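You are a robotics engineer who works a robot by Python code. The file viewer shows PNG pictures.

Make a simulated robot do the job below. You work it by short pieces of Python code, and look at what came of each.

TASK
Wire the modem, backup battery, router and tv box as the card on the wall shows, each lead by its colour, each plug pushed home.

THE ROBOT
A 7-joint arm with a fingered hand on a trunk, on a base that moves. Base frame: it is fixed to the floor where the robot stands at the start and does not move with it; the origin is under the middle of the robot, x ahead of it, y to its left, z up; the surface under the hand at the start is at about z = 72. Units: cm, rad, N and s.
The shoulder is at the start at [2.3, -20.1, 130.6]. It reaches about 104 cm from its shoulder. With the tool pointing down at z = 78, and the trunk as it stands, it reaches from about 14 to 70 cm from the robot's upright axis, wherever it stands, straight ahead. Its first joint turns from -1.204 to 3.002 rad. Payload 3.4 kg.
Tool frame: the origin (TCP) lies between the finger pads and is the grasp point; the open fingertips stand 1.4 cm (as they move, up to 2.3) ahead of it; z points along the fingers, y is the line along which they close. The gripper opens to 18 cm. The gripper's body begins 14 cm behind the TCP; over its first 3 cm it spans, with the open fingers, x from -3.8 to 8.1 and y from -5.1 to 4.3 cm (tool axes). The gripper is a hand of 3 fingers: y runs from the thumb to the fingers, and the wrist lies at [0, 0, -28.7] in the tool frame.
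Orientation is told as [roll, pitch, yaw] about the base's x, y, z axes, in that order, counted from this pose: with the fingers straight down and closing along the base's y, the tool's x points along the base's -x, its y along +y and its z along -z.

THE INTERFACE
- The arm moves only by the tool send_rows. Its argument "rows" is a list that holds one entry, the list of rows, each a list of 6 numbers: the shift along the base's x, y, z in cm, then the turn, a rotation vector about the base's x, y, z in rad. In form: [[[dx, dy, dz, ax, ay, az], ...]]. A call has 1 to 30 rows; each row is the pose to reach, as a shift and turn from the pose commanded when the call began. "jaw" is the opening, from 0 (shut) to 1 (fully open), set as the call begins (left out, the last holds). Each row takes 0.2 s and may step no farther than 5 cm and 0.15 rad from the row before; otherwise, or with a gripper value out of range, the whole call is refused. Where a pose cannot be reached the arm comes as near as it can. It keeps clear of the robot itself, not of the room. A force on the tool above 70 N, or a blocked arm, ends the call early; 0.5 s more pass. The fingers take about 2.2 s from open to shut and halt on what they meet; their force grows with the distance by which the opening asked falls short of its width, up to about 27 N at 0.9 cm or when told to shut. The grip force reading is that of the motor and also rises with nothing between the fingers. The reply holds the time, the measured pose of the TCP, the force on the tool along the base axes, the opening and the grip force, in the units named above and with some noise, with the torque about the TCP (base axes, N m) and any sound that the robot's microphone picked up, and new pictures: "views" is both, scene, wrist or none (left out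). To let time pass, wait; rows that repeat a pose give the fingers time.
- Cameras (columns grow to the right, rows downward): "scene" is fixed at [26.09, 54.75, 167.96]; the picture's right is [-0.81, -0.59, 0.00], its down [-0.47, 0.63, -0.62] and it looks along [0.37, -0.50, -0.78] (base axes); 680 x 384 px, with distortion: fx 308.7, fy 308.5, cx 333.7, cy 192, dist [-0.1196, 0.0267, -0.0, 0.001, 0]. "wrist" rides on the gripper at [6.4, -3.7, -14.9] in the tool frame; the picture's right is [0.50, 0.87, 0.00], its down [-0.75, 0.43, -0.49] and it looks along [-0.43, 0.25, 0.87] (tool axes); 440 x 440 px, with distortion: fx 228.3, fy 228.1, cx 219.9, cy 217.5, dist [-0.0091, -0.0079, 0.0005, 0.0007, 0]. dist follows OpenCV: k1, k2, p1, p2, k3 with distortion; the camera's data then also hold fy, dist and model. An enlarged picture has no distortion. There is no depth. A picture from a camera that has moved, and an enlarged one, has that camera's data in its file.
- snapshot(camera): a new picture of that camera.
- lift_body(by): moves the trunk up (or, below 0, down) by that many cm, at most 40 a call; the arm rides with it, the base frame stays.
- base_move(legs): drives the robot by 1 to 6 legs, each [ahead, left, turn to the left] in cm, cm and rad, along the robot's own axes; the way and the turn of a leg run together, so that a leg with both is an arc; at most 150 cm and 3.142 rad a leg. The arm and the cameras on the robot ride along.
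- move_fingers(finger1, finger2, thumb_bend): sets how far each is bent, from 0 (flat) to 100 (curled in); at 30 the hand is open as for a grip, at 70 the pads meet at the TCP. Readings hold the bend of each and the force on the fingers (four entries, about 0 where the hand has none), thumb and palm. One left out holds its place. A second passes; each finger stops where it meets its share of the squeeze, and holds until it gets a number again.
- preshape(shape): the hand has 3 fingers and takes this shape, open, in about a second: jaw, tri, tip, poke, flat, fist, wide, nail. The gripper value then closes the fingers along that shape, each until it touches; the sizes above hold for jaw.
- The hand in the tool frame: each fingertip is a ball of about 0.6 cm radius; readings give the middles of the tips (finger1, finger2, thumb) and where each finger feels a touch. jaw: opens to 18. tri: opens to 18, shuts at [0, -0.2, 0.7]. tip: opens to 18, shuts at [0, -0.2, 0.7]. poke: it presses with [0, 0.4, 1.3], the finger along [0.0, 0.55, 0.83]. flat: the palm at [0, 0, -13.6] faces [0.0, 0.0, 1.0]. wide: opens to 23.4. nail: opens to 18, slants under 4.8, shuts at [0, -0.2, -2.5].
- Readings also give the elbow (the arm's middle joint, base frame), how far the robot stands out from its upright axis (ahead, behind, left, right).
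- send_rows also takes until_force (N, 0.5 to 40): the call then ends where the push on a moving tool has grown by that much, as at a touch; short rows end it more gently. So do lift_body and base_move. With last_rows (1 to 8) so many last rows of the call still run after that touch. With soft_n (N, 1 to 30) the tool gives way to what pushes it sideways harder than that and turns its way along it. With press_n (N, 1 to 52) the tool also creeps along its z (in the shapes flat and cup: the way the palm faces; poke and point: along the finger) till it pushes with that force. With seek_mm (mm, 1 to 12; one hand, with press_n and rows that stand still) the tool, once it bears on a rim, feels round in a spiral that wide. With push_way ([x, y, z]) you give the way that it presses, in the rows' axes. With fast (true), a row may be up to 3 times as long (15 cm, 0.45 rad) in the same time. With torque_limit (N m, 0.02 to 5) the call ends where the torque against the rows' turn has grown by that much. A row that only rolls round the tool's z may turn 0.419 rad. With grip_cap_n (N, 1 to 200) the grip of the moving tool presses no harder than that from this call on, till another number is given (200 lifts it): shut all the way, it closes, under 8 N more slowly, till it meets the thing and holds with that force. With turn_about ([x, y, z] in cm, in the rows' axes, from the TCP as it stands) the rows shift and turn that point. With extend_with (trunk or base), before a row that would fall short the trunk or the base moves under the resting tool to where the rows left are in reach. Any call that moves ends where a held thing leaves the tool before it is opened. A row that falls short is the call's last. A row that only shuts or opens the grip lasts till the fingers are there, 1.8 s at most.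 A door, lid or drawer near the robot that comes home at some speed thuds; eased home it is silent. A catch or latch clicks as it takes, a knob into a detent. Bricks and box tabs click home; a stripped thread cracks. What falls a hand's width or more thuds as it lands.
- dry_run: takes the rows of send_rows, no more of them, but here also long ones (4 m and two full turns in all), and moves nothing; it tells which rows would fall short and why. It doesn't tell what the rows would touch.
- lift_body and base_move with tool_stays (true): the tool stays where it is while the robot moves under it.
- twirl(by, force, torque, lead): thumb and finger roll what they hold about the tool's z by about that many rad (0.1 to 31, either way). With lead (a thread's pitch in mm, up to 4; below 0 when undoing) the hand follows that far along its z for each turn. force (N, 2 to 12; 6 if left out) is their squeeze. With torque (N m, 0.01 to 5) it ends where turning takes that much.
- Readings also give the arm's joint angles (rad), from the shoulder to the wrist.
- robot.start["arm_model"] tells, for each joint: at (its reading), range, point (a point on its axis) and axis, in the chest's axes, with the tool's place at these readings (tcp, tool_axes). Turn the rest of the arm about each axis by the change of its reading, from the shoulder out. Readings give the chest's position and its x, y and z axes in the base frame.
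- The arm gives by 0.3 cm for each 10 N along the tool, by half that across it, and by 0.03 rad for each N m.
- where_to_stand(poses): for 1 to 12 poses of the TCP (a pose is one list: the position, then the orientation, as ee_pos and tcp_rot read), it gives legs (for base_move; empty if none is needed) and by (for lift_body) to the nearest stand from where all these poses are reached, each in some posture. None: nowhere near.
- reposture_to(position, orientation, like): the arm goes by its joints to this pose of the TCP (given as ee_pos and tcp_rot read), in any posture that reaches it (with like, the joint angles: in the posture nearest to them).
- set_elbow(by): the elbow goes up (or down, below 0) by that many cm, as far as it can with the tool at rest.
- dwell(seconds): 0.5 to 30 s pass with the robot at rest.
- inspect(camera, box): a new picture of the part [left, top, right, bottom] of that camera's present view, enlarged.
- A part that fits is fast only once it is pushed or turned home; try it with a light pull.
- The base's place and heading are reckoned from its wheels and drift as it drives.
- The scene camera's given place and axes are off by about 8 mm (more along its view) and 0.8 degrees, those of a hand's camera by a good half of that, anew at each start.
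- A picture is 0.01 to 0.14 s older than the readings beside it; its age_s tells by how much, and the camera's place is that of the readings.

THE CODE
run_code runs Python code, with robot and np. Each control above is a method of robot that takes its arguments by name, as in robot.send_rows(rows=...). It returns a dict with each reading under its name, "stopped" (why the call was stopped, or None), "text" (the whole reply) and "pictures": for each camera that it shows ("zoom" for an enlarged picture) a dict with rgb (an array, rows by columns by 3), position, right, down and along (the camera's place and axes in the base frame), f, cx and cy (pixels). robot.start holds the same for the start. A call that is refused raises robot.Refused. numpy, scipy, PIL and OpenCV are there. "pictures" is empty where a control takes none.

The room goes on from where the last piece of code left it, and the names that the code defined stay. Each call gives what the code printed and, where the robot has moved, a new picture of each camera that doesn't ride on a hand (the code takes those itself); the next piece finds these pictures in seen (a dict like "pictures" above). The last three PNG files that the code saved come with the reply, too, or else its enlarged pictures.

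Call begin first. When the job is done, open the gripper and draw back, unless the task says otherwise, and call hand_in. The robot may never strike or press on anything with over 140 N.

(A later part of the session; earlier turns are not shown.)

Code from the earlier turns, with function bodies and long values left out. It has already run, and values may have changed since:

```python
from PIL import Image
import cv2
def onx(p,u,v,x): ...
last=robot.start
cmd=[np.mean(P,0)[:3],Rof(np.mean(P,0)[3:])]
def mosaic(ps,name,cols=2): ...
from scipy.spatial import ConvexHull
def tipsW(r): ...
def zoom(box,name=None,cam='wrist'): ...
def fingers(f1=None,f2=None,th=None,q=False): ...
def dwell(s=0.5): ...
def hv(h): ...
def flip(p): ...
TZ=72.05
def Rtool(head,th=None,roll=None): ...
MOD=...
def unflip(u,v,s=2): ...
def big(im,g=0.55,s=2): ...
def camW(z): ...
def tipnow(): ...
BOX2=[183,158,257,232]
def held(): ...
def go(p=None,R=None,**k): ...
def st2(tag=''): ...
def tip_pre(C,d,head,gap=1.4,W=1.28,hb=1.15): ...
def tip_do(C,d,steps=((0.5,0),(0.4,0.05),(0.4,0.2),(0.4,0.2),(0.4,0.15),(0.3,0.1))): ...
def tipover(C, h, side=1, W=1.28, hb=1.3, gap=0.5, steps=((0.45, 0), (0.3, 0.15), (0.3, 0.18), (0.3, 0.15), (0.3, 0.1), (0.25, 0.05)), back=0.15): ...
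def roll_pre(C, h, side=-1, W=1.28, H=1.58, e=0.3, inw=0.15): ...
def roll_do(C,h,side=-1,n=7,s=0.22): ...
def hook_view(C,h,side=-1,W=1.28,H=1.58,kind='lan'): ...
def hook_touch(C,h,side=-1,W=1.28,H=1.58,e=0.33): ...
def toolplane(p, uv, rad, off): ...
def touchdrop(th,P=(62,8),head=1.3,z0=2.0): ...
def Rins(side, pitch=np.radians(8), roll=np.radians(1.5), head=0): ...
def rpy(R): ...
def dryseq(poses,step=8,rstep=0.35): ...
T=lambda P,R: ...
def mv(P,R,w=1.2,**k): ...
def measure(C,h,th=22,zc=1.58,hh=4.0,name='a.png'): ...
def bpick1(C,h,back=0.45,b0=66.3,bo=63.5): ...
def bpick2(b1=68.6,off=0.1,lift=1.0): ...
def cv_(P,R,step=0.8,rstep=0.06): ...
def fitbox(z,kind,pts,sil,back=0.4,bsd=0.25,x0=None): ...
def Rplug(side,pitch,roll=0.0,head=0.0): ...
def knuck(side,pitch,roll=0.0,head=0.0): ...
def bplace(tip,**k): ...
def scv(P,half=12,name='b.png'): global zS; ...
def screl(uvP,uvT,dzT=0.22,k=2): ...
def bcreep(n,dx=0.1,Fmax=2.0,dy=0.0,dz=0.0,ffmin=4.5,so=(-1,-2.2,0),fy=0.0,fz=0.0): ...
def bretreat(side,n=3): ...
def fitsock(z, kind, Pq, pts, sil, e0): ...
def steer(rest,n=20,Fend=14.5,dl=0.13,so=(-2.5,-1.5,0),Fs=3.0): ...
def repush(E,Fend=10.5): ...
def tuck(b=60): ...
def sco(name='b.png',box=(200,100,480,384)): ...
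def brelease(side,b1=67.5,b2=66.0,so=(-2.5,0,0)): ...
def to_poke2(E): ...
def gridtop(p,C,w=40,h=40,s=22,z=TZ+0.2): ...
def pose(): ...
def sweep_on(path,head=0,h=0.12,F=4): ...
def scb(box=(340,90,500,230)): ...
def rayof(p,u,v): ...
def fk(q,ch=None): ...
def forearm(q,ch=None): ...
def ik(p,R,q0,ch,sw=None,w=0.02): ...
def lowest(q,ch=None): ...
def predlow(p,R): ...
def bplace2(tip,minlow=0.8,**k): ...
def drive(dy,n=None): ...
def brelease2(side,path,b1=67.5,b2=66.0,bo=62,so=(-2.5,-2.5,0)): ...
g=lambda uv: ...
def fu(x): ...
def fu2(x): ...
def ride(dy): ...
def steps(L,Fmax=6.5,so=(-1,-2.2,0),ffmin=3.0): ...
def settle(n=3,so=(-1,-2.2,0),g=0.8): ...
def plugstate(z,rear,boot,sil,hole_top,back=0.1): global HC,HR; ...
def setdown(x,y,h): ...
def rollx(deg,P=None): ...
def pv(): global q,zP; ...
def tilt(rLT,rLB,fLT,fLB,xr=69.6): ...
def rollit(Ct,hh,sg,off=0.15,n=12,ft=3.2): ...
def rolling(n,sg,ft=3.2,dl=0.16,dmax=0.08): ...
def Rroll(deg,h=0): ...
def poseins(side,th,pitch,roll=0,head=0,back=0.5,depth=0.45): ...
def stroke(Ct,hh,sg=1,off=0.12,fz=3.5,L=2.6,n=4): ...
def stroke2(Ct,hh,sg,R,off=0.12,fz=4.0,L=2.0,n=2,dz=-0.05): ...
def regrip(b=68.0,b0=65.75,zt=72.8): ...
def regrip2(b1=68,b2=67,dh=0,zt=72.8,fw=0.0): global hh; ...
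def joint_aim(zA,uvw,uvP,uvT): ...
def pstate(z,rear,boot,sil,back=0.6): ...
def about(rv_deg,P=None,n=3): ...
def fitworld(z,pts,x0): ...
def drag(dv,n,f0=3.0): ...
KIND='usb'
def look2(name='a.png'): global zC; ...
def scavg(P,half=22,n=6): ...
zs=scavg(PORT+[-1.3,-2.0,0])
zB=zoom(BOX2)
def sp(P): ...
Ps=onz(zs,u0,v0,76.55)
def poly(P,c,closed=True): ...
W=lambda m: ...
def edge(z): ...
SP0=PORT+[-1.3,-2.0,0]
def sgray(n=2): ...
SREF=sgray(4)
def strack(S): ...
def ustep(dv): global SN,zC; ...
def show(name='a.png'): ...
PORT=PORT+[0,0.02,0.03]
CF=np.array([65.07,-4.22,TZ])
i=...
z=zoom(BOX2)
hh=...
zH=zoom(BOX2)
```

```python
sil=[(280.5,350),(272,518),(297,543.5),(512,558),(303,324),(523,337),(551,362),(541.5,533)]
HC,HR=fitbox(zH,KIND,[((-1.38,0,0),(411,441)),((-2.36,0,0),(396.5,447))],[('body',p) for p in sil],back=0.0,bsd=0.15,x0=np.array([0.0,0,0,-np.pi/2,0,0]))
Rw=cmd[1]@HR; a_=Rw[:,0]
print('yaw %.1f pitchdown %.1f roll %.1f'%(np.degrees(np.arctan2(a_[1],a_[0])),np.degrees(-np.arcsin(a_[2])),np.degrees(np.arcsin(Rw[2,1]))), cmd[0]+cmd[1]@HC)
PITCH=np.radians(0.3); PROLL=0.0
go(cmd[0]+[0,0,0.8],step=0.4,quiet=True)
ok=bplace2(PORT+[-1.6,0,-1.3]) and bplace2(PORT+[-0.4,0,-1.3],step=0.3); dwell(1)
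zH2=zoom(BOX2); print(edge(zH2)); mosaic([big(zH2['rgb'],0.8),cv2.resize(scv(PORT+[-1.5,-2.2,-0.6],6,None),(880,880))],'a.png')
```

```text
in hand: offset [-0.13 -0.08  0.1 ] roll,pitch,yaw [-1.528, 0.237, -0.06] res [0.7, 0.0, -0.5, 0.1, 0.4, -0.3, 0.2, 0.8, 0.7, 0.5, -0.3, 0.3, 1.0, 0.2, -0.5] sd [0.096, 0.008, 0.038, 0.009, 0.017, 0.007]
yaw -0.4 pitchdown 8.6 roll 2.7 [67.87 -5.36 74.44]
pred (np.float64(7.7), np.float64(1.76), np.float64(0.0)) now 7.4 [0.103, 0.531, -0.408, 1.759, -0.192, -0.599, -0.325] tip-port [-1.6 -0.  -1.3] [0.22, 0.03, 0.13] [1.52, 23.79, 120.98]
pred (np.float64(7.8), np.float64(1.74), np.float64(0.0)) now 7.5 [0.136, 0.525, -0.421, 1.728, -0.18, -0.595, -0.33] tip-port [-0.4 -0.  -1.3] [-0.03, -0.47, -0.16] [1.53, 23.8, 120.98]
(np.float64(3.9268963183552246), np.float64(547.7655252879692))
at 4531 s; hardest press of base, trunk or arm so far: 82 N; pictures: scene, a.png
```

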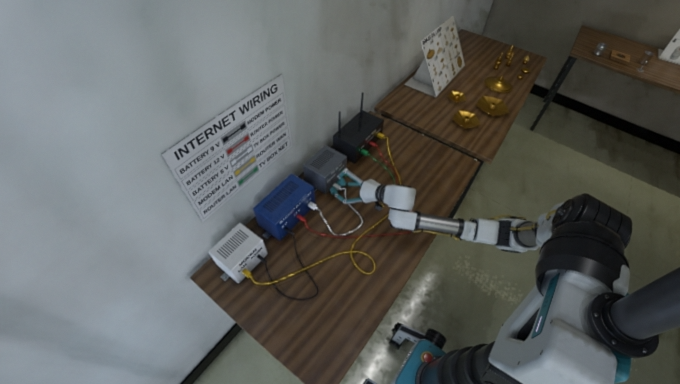

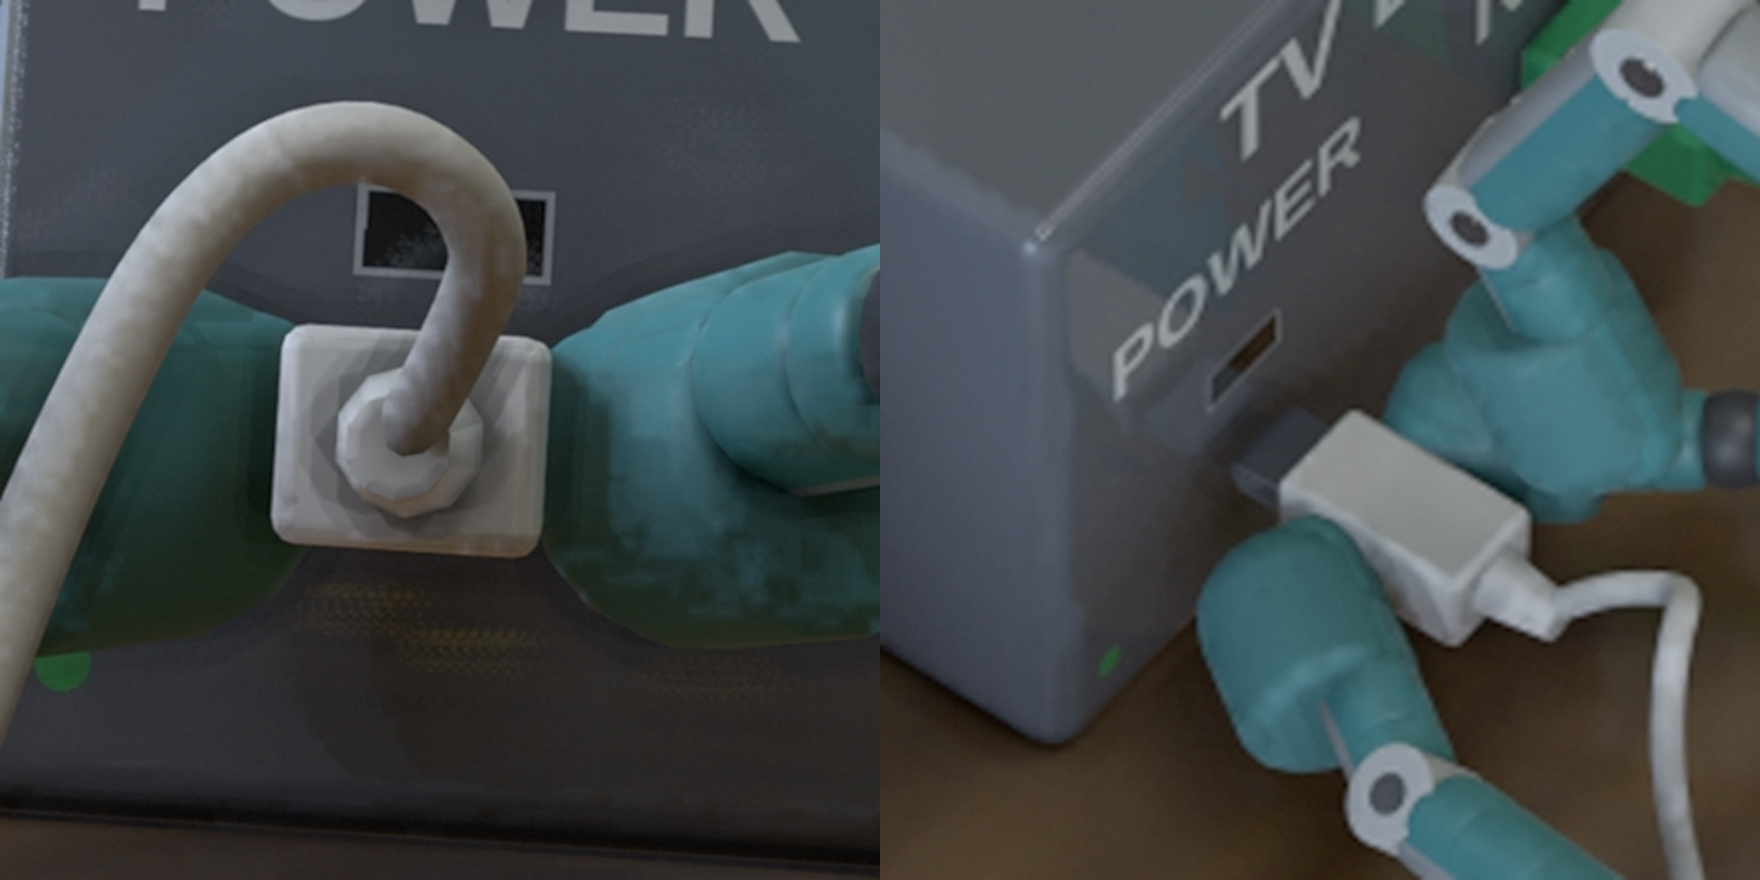

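```python
EX=(155,250)
def edge(z):
    g=cv2.GaussianBlur(flip(z['rgb']).astype(np.float32).mean(2),(0,0),0.8); xs=np.arange(EX[0],EX[1],3); ys=[]; xm=(EX[0]+EX[1])/2
    for x in xs:
        c=g[255:330,x-1:x+2].mean(1); dgr=np.diff(c); k=np.argmin(dgr); k=min(max(k,1),len(dgr)-2)
        a,b,c_=dgr[k-1:k+2]; ys.append(255+k+0.5+0.5*(a-c_)/(a-2*b+c_+1e-9))
    ys=np.array(ys); w=np.ones(len(xs))
    for i in range(5):
        p=np.polyfit(xs-xm,ys,1,w=w); w=1/(1+((ys-np.polyval(p,xs-xm))/0.5)**2)
    return np.degrees(np.arctan(p[0])),2*p[1]
def setref():
    global SREF,TBS
    SREF=sgray(4); Cw=cmd[0]+cmd[1]@HC-PORT+Ps; Rw=cmd[1]@HR
    a=sp(Cw+Rw@[1.4,-0.6,0.64])[0].astype(int); b=sp(Cw+Rw@[-1.38,0,0])[0].astype(int)
    TBS=[(a[0]-90,a[1]-25,a[0]+60,a[1]+75),(b[0]-85,b[1]-125,b[0]+75,min(b[1]+125,975))]; print(TBS)
def strack(S):
    out=[]
    for x0,y0,x1,y1 in TBS:
        T=SREF[y0:y1,x0:x1].mean(2); I=S[y0-120:y1+60,x0-190:x1+60].mean(2)
        r=cv2.matchTemplate(I,T,cv2.TM_CCOEFF_NORMED); _,m,_,l=cv2.minMaxLoc(r); dxy=np.array([l[0]-190,l[1]-120.])
        out.append(np.linalg.solve(np.array([[-112.5,-84.15],[-63.41,86.83]]),dxy))
    return np.array(out)
setref()
ustep([0.15,0,0])
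for i in range(10):
    f=ustep([0.1,0,0])
    if last['mean force'][0]<-4.3 or f<4: break
show(); st2()
```

```text
[(np.int64(628), np.int64(531), np.int64(778), np.int64(631)), (np.int64(900), np.int64(718), np.int64(1060), np.int64(968))]
cmd [-0.25 -0.   -1.3 ] F [-0.11, -0.27, -0.19] ff 5.5 5.5 edge 3.9 550.2 front dx,dy [ 0.19 -0.05] rear [ 0.18 -0.05] 
cmd [-0.15 -0.   -1.3 ] F [0.12, -0.29, 0.03] ff 5.5 5.5 edge 3.9 549.8 front dx,dy [ 0.19 -0.02] rear [ 0.18 -0.03] 
cmd [-0.05 -0.   -1.3 ] F [-0.22, -0.24, -0.34] ff 5.4 5.6 edge 3.8 549.7 front dx,dy [0.26 0.  ] rear [ 0.27 -0.01] 
cmd [ 0.05 -0.   -1.3 ] F [-3.17, 0.26, 0.38] ff 5.9 5.9 edge 3.5 552.3 front dx,dy [0.26 0.  ] rear [ 0.26 -0.01] 
cmd [ 0.15 -0.   -1.3 ] F [-4.15, -0.14, -0.12] ff 6.1 5.8 edge 3.4 551.8 front dx,dy [ 0.27 -0.01] rear [ 0.28 -0.05] 
cmd [ 0.25 -0.   -1.3 ] F [-6.66, 0.67, 0.34] ff 6.6 6.2 edge 2.9 555.5 front dx,dy [ 0.25 -0.  ] rear [ 0.25 -0.  ] 
 z 76.1 F [-6.66, 0.67, 0.34] ff 6.6 6.2 tipz [75.2  75.19] q 0.03 tips [1.12, 0.75, 0.7] [0.05, -1.42, 0.67]
at 4538 s; hardest press of base, trunk or arm so far: 82 N; pictures: scene, a.png
```

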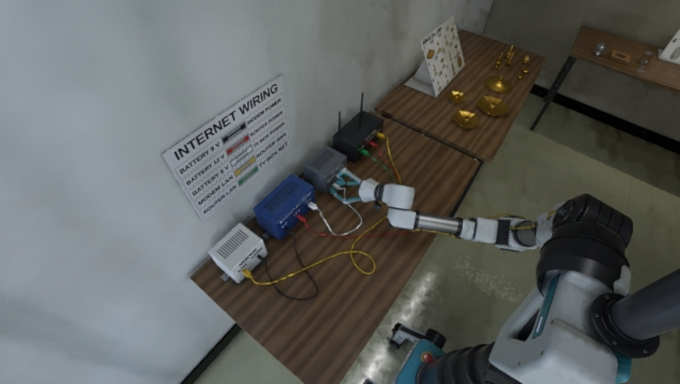

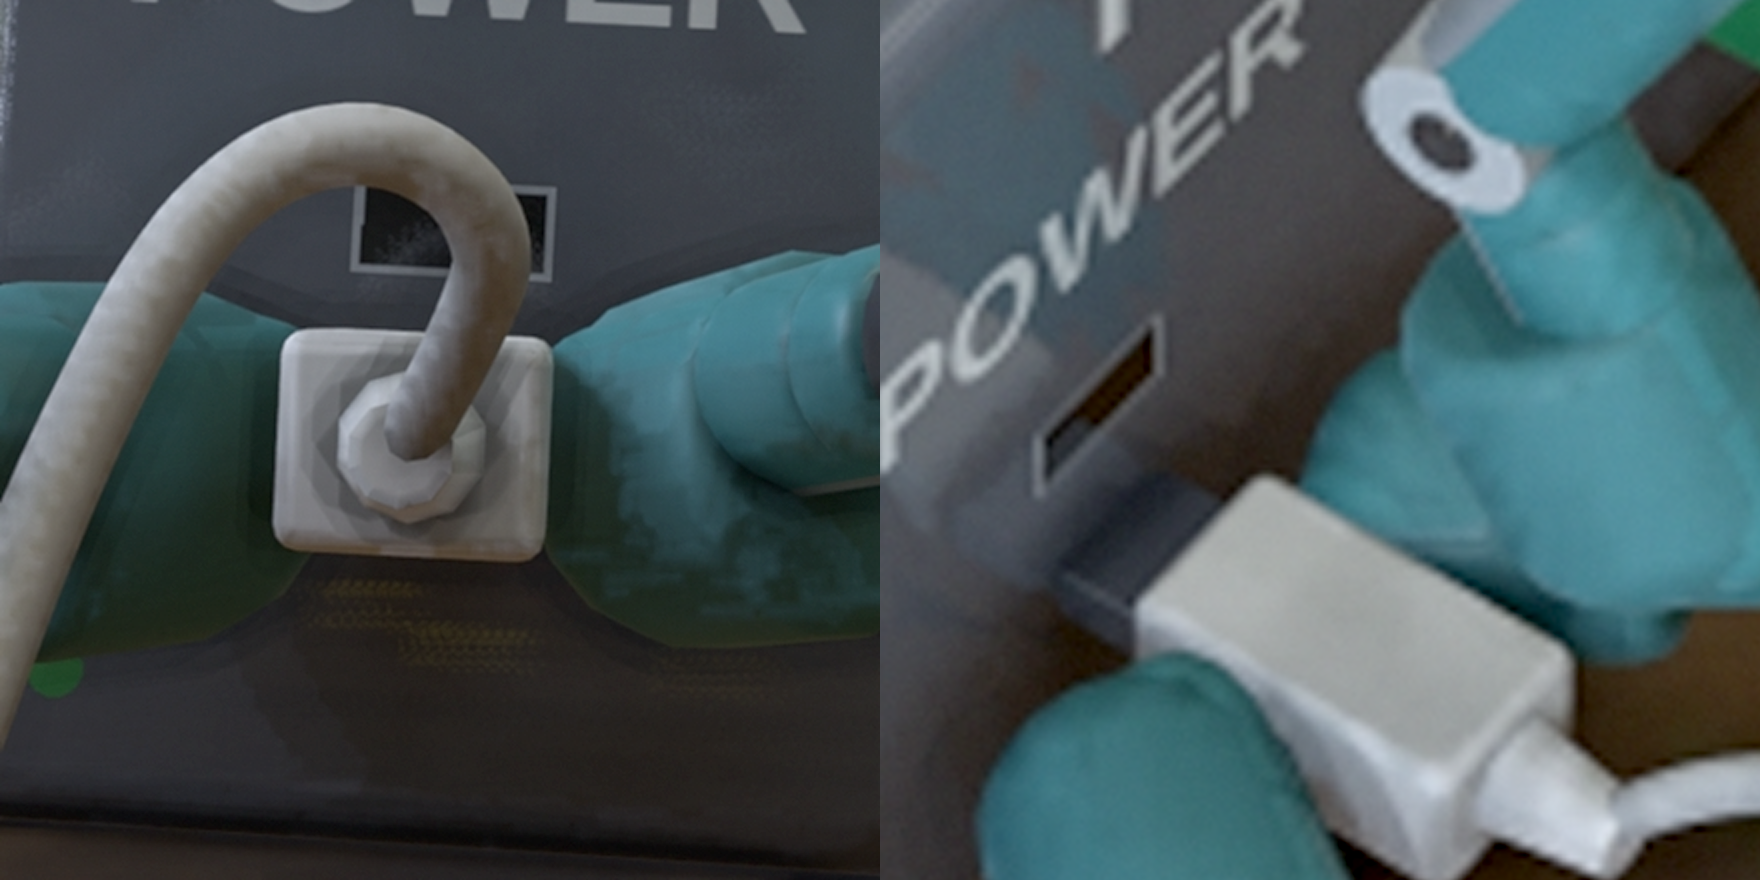

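```python
PORT[0]=72.57
go(cmd[0]+[-0.7,0,0],step=0.2,quiet=True); dwell(1.5); st2(); print(tipnow()-PORT)
zH2=zoom(BOX2); print(edge(zH2)); b=big(zH2['rgb'],0.8)
Image.fromarray(b).save('a.png'); Image.fromarray(cv2.resize(b[150:590,200:640],None,fx=2,fy=2,interpolation=cv2.INTER_CUBIC)).save('b.png')
```

```text
z 76.19 F [-0.03, -0.3, -0.27] ff 5.8 5.8 tipz [75.29 75.29] q -0.02 tips [1.12, 0.75, 0.7] [0.05, -1.42, 0.67]
[-0.37 -0.   -1.3 ]
(np.float64(3.5410718384600606), np.float64(548.0575175698546))
at 4541 s; hardest press of base, trunk or arm so far: 82 N; pictures: scene, a.png, b.png
```

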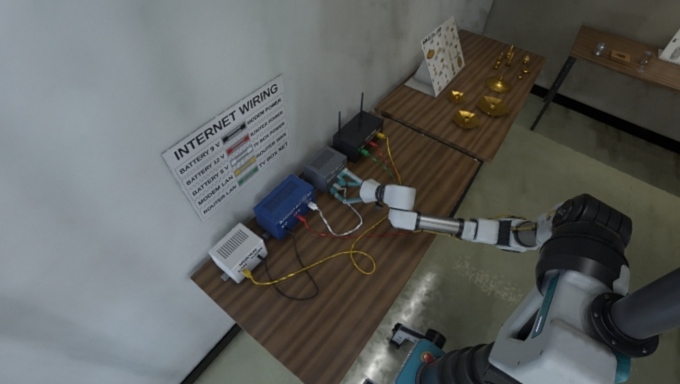

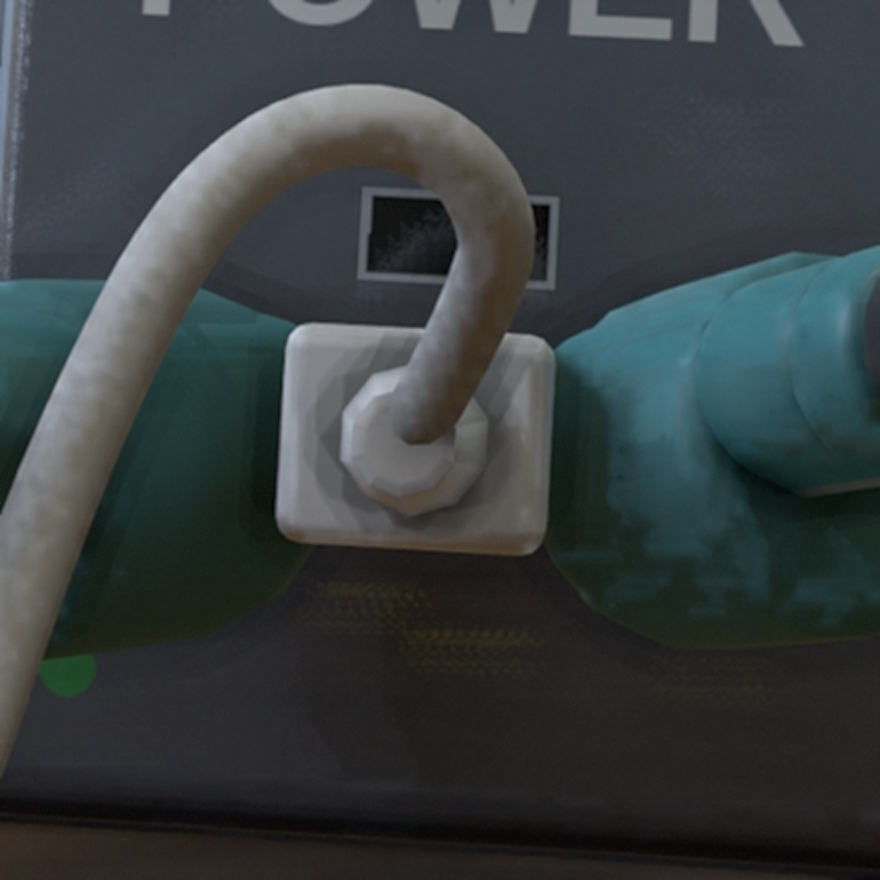

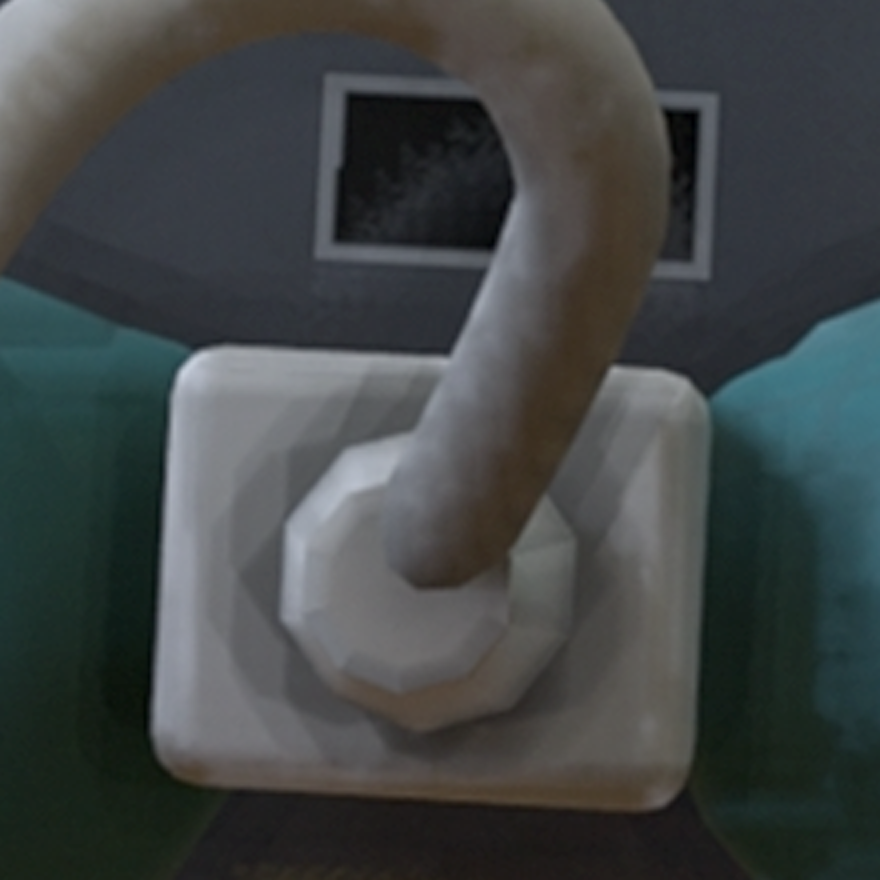

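```python
f2=lambda u,v:(200+(u+0.5)/2-0.5,150+(v+0.5)/2-0.5)
sil=[f2(*p) for p in [(172,400),(153,730),(711,420),(694,760),(220,346),(655,370),(205,786),(640,812)]]
HC,HR=fitbox(zH2,KIND,[((-1.38,0,0),f2(428,577.5)),((-2.36,0,0),f2(406.7,587.5))],[('body',p) for p in sil],back=0.0,bsd=0.15,x0=np.array([0.0,0,0,-np.pi/2,0,0]))
Rw=cmd[1]@HR; a_=Rw[:,0]
print('yaw %.1f pitchdown %.1f roll %.1f'%(np.degrees(np.arctan2(a_[1],a_[0])),np.degrees(-np.arcsin(a_[2])),np.degrees(np.arcsin(Rw[2,1]))), tipnow()-PORT)
q2=camW(zH2); xf=tipnow()[0]+0.37
Cs=np.array([onx(q2,*unflip(*uv),xf) for uv in [f2(325,73),f2(719,93),f2(709,281),f2(314,259),(146,14),(805,47)]]); print(Cs)
PORT=Cs[:4].mean(0); print(PORT,PORT-tipnow())
PITCH=0.0; PROLL=np.radians(0.5)
bplace2(PORT+[-0.37,0,0],step=0.3); dwell(1)
def overlay():
    global zs,zB
    zs=scavg(SP0,n=6); im=np.clip(255*((zs['rgb']-10).clip(0)/190)**0.7,0,255).astype(np.uint8)
    base=cv2.resize(im[62:322,190:490],None,fx=4,fy=4,interpolation=cv2.INTER_CUBIC).copy()
    def poly(P,c,closed=True): cv2.polylines(base,[(sp(P)*16).astype(np.int32)],closed,c,1,cv2.LINE_AA,4)
    Cw=cmd[0]+cmd[1]@HC-PORT+Ps; Rw=cmd[1]@HR; W=lambda m: Cw+np.array(m)@Rw.T
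    H=sp(W(MOD['usb']['body'])); cv2.polylines(base,[(H[ConvexHull(H).vertices]*16).astype(np.int32)],True,(255,0,255),1,cv2.LINE_AA,4)
    poly(W([[1.38,.6,.22],[2.33,.6,.22],[2.33,-.6,.22],[1.38,-.6,.22]]),(255,255,0),False); poly(W([[2.33,.6,.22],[2.33,.6,-.22],[1.38,.6,-.22]]),(255,255,0),False)
    Image.fromarray(base).save('b.png'); zB=zoom(BOX2); Image.fromarray(big(zB['rgb'],0.8)).save('a.png'); print(edge(zB))
overlay()
```

```text
in hand: offset [-0.15  0.02  0.09] roll,pitch,yaw [-1.53, 0.247, -0.06] res [0.0, -0.1, -0.0, 0.2, 0.1, 0.0, -0.2, 0.3, 0.7, 0.5, 0.5, 0.6, 1.1, -0.0, -0.4] sd [0.098, 0.008, 0.037, 0.009, 0.017, 0.007]
yaw -0.0 pitchdown 0.8 roll -0.2 [-0.37 -0.03 -1.32]
[[72.57 -4.03 77.09]
 [72.57 -5.5  77.1 ]
 [72.57 -5.5  76.4 ]
 [72.57 -4.03 76.4 ]
 [72.57 -2.34 78.3 ]
 [72.57 -7.25 78.3 ]]
[72.57 -4.77 76.75] [ 0.37 -0.01  1.39]
pred (np.float64(8.6), np.float64(1.76), np.float64(0.0)) now 8.5 [0.138, 0.541, -0.417, 1.758, -0.162, -0.607, -0.325] tip-port [-0.37 -0.    0.  ] [0.12, 0.04, 0.05] [1.53, 23.73, 120.89]
(np.float64(3.2370880885229076), np.float64(555.5080359482602))
at 4544 s; hardest press of base, trunk or arm so far: 82 N; pictures: scene, b.png, a.png
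```

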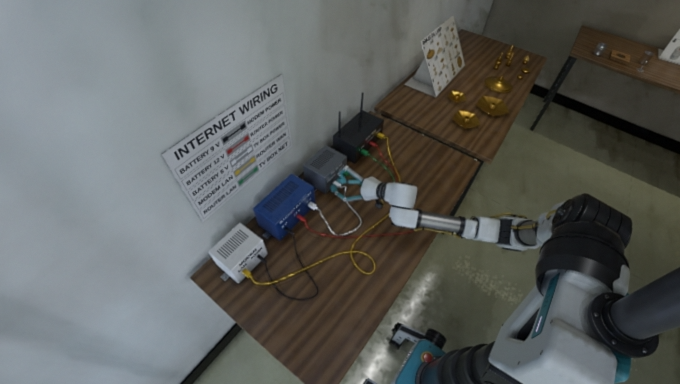

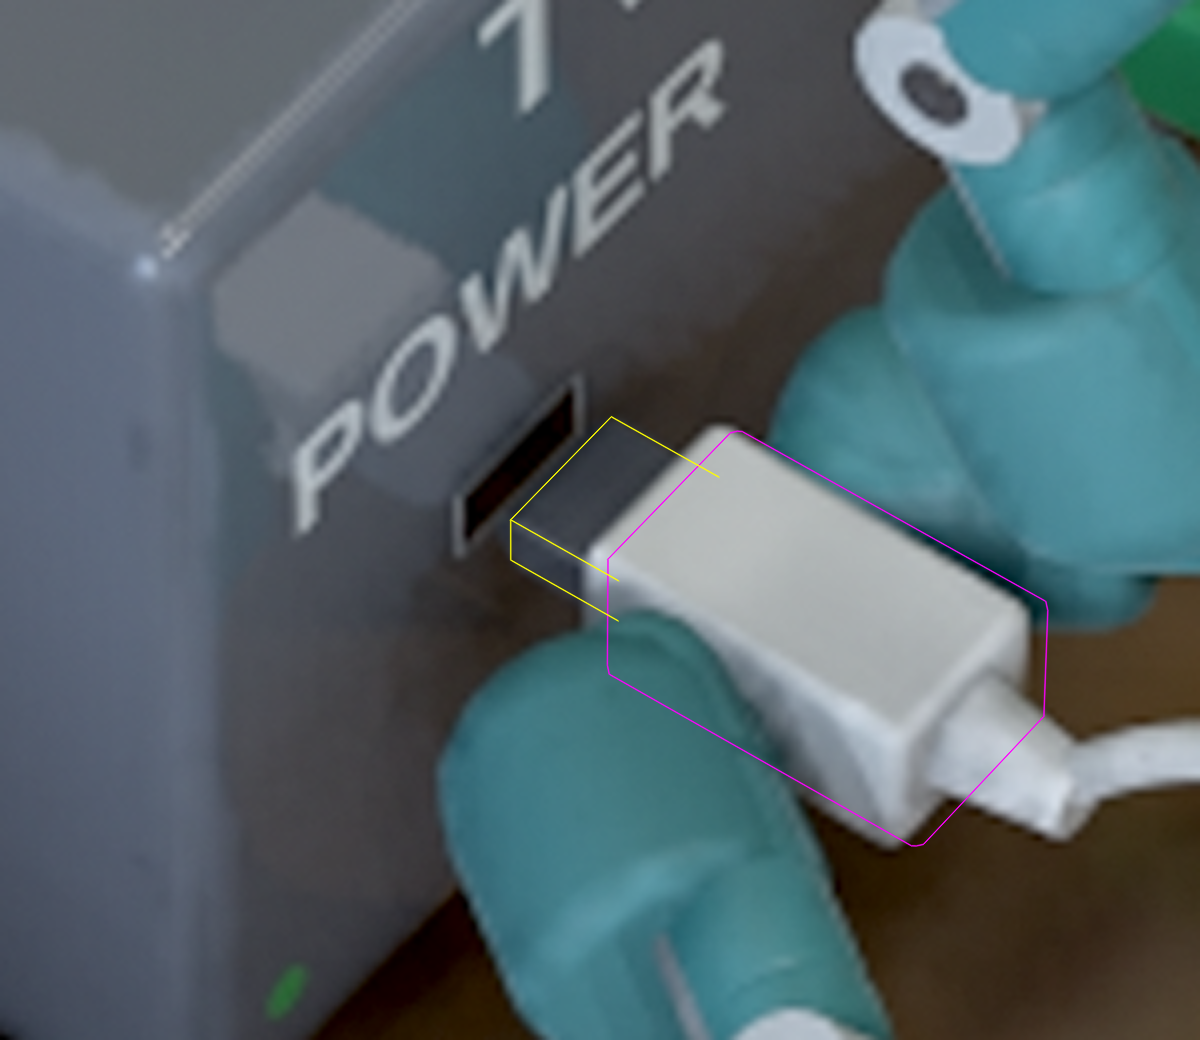

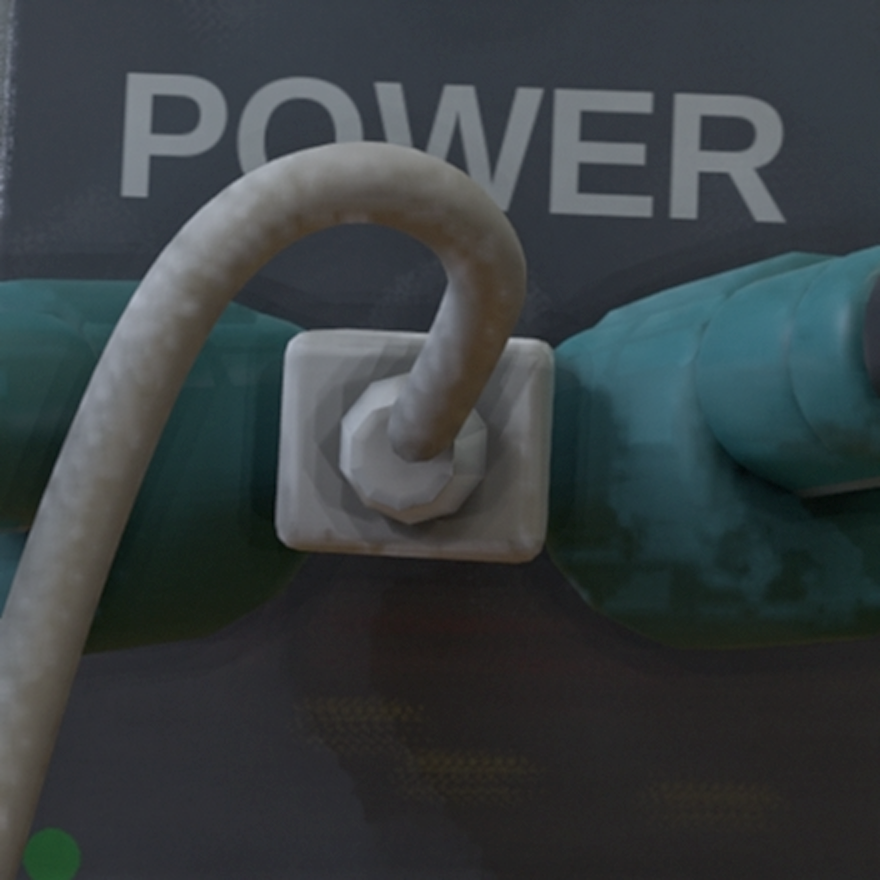

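```python
def refit(z,base,end,sil,Pc,Rc):
    global HC,HR,PORT
    d0=cmd[1].T@(tipnow()-cmd[0])
    HC,HR=fitbox(z,KIND,[((-1.38,0,0),base),((-2.36,0,0),end)],[('body',p) for p in sil],back=0.0,bsd=0.15,x0=np.array([0.0,0,0,-np.pi/2,0,0]))
    Rw=cmd[1]@HR; a_=Rw[:,0]; qq=camW(z); dxf=(tipnow()-(cmd[0]+cmd[1]@d0))[0]; xf=PORT[0]+dxf
    A=np.array([onx(qq,*unflip(*uv),xf) for uv in (Pc,Rc)]); PORT=A.mean(0)+[0,0.025,-1.553]
    print('yaw %.1f pitchdown %.1f roll %.1f'%(np.degrees(np.arctan2(a_[1],a_[0])),np.degrees(-np.arcsin(a_[2])),np.degrees(np.arcsin(Rw[2,1]))),'PORT',PORT,'tip-port',tipnow()-PORT,A)
dwell(2); zB=zoom(BOX2); print(edge(zB)); b=big(zB['rgb'],0.8)
Image.fromarray(b).save('a.png'); Image.fromarray(cv2.resize(b[150:590,200:640],None,fx=2,fy=2,interpolation=cv2.INTER_CUBIC)).save('b.png')
```

```text
(np.float64(3.2218505528555634), np.float64(555.5061189506633))
at 4546 s; hardest press of base, trunk or arm so far: 82 N; pictures: scene, a.png, b.png
```

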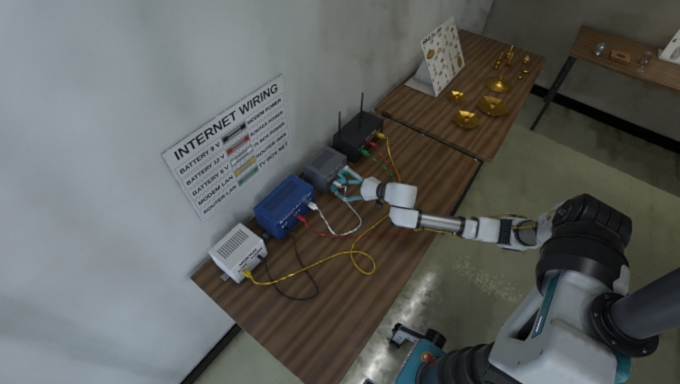

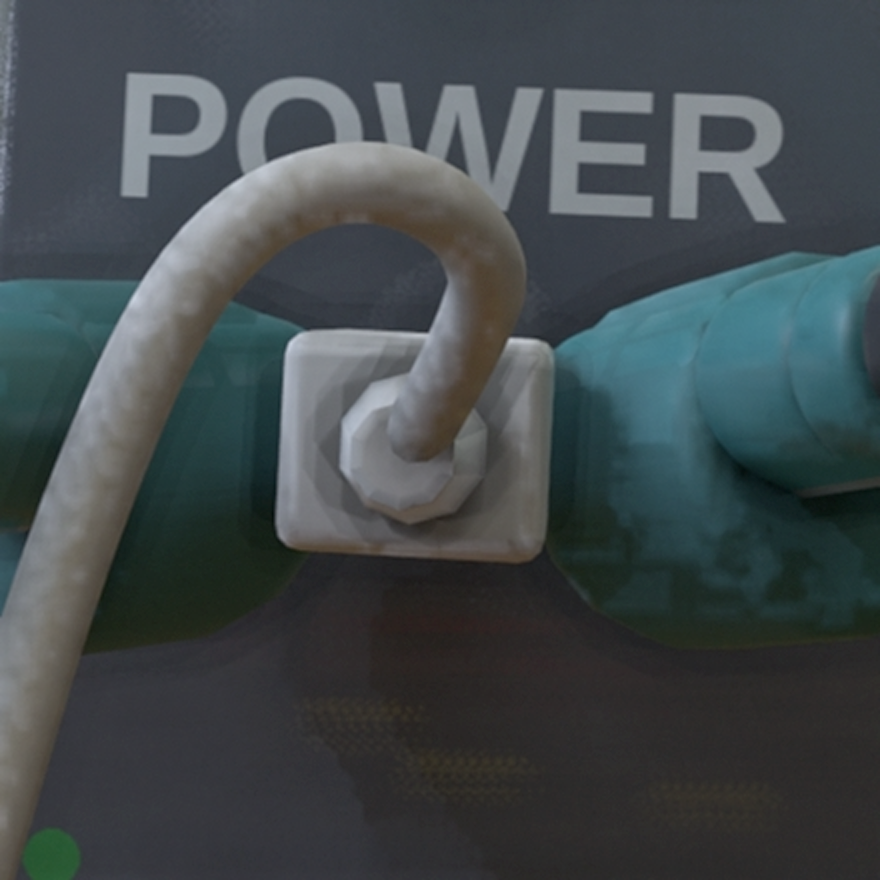

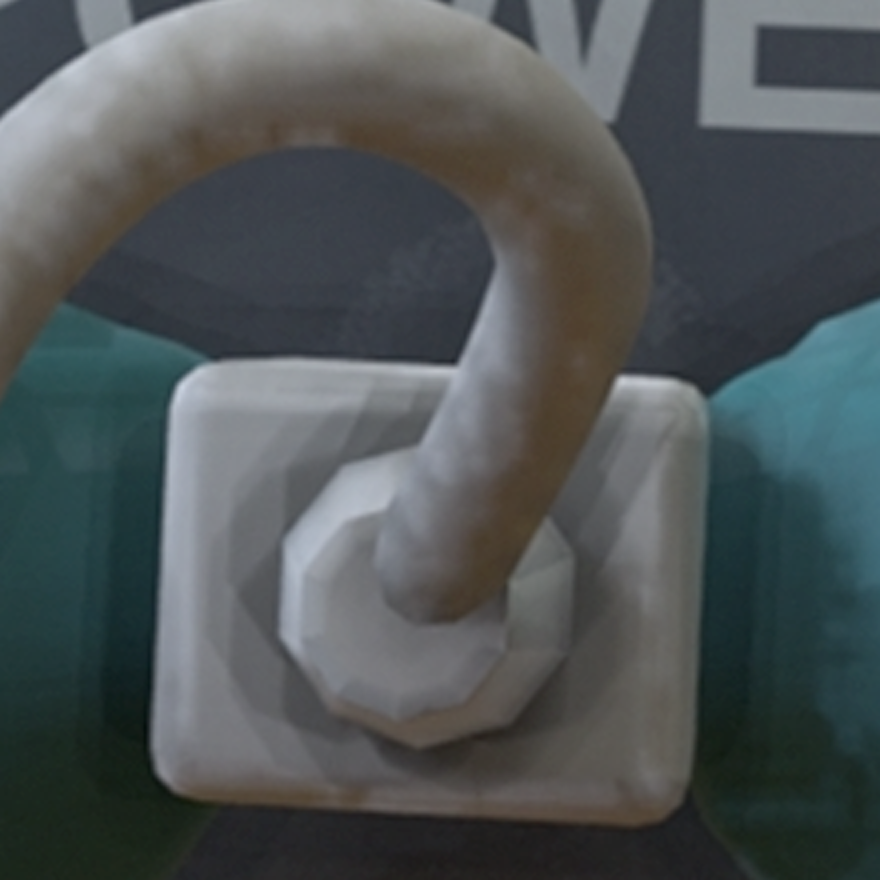

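```python
refit(zB,f2(426.7,595),f2(404.5,614),[f2(*p) for p in [(170,420),(151,750),(709,430),(693,770),(300,358),(655,376),(205,801),(635,827)]],(120,196),(786,223))
PITCH=0.0; PROLL=np.radians(0.5)
bplace2(PORT+[-0.3,0,0],step=0.1,rstep=0.02); dwell(1); overlay()
```

```text
in hand: offset [-0.11 -0.08  0.08] roll,pitch,yaw [-1.533, 0.217, -0.063] res [0.2, -0.3, 0.1, -0.4, 0.1, 0.4, -0.3, 0.7, 0.1, 0.1, 0.1, 0.5, 0.8, 0.2, -0.4] sd [0.109, 0.008, 0.03, 0.01, 0.005, 0.007]
yaw -0.1 pitchdown -1.7 roll 0.4 PORT [72.64 -4.7  76.8 ] tip-port [-0.37 -0.07 -0.  ] [[72.64 -2.24 78.35]
 [72.64 -7.21 78.36]]
pred (np.float64(9.7), np.float64(1.78), np.float64(0.0)) now 9.5 [0.159, 0.564, -0.44, 1.775, -0.119, -0.656, -0.332] tip-port [-0.3 -0.   0. ] [-0.02, 0.07, -0.23] [1.54, 23.73, 120.89]
(np.float64(3.1798626375160906), np.float64(556.2283050183938))
at 4548 s; hardest press of base, trunk or arm so far: 82 N; pictures: scene, b.png, a.png
```

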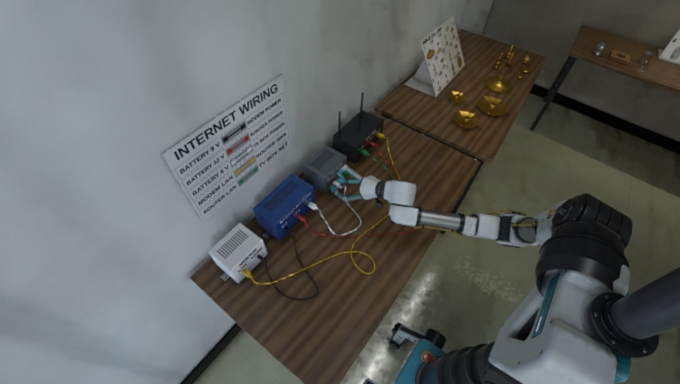

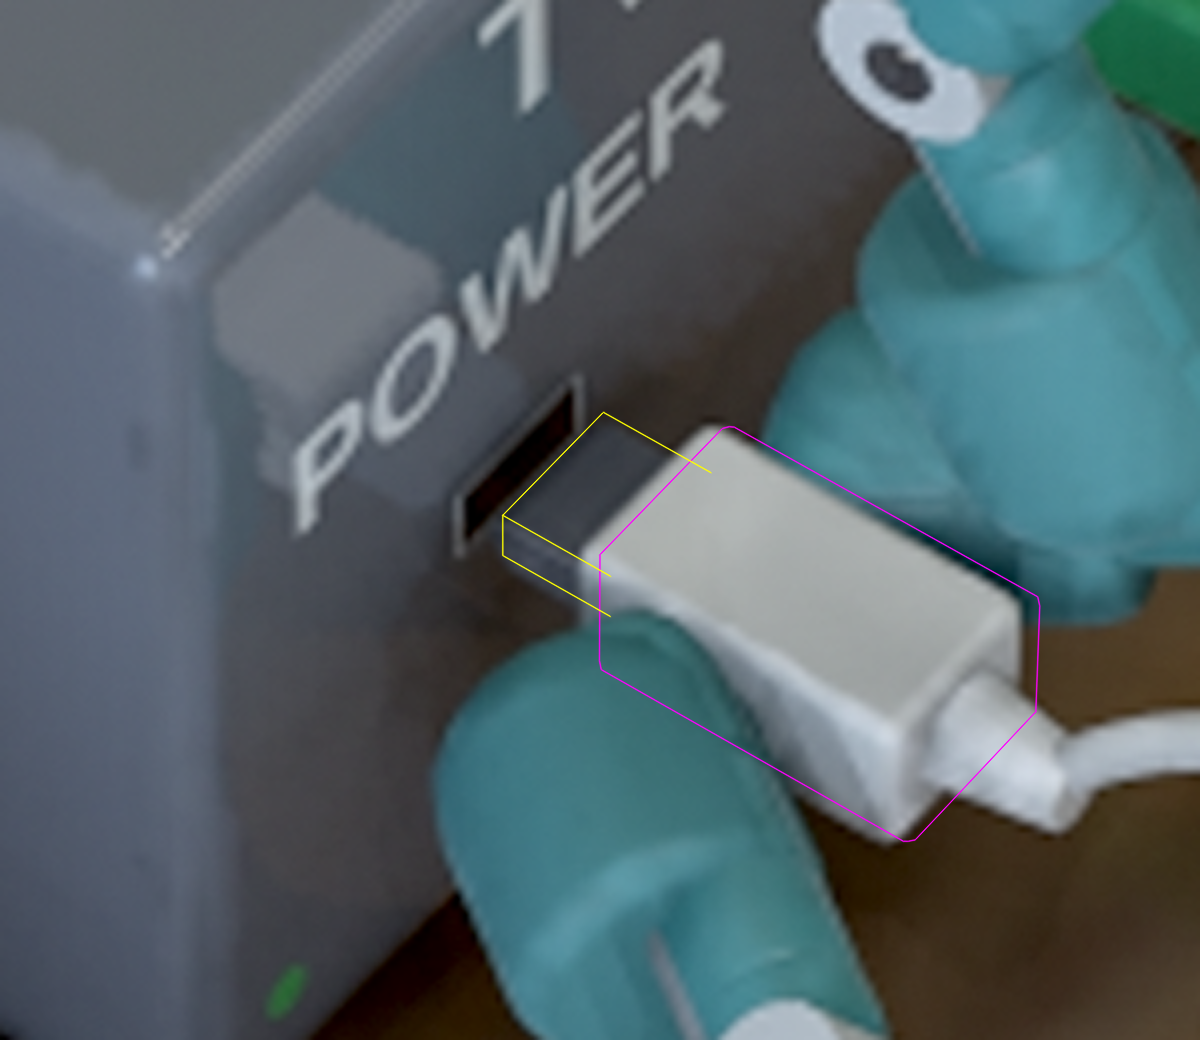

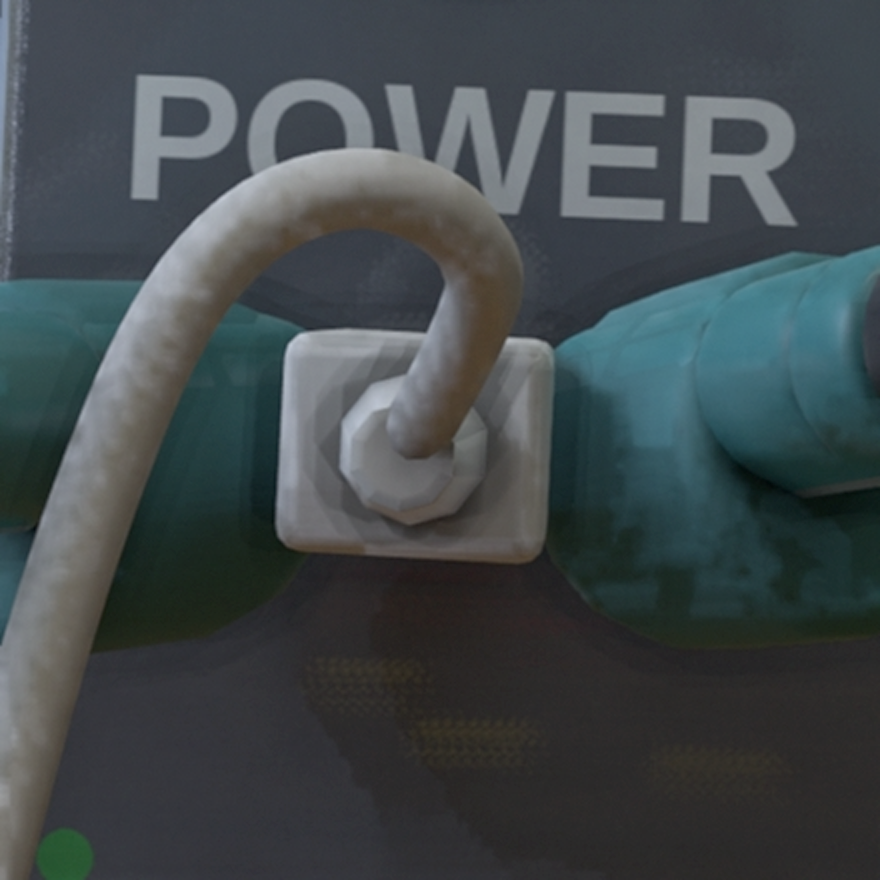

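```python
qq=camW(zB); A=np.array([onx(qq,*unflip(*uv),PORT[0]) for uv in ((131,199),(798,226))]); print('port by lettering',A.mean(0)+[0,0.025,-1.553],PORT)
setref()
ustep([0.12,-0.035,0.035])
for i in range(7):
    f=ustep([0.1,0,0])
    if last['mean force'][0]<-3.0 or f<4.5: break
show(); st2()
```

```text
port by lettering [72.64 -4.72 76.77] [72.64 -4.7  76.8 ]
[(np.int64(618), np.int64(407), np.int64(768), np.int64(507)), (np.int64(891), np.int64(597), np.int64(1051), np.int64(847))]
cmd [-0.18 -0.04  0.04] F [0.27, -0.25, 0.18] ff 5.9 5.9 edge 3.2 556.8 front dx,dy [ 0.11 -0.12] rear [ 0.11 -0.11] 
cmd [-0.08 -0.04  0.04] F [-0.22, -0.14, -0.24] ff 5.9 5.8 edge 3.2 556.7 front dx,dy [ 0.22 -0.09] rear [ 0.23 -0.1 ] 
cmd [ 0.02 -0.04  0.04] F [-0.44, -0.39, -0.42] ff 5.8 6.1 edge 3.3 547.6 front dx,dy [ 0.3  -0.06] rear [ 0.32 -0.11] 
cmd [ 0.12 -0.04  0.04] F [-1.55, -0.3, 0.09] ff 5.9 6.1 edge 3.2 547.2 front dx,dy [ 0.37 -0.07] rear [ 0.4  -0.13] 
cmd [ 0.22 -0.04  0.04] F [-2.82, -0.18, -0.1] ff 6.0 6.0 edge 3.1 552.8 front dx,dy [ 0.43 -0.06] rear [ 0.44 -0.1 ] 
cmd [ 0.32 -0.04  0.04] F [-3.32, 0.1, -0.19] ff 6.1 6.1 edge 3.1 546.9 front dx,dy [ 0.49 -0.08] rear [ 0.53 -0.17] 
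 z 77.5 F [-3.32, 0.1, -0.19] ff 6.1 6.1 tipz [76.61 76.6 ] q 0.02 tips [1.12, 0.75, 0.7] [0.05, -1.42, 0.61]
at 4556 s; hardest press of base, trunk or arm so far: 82 N; pictures: scene, a.png
```

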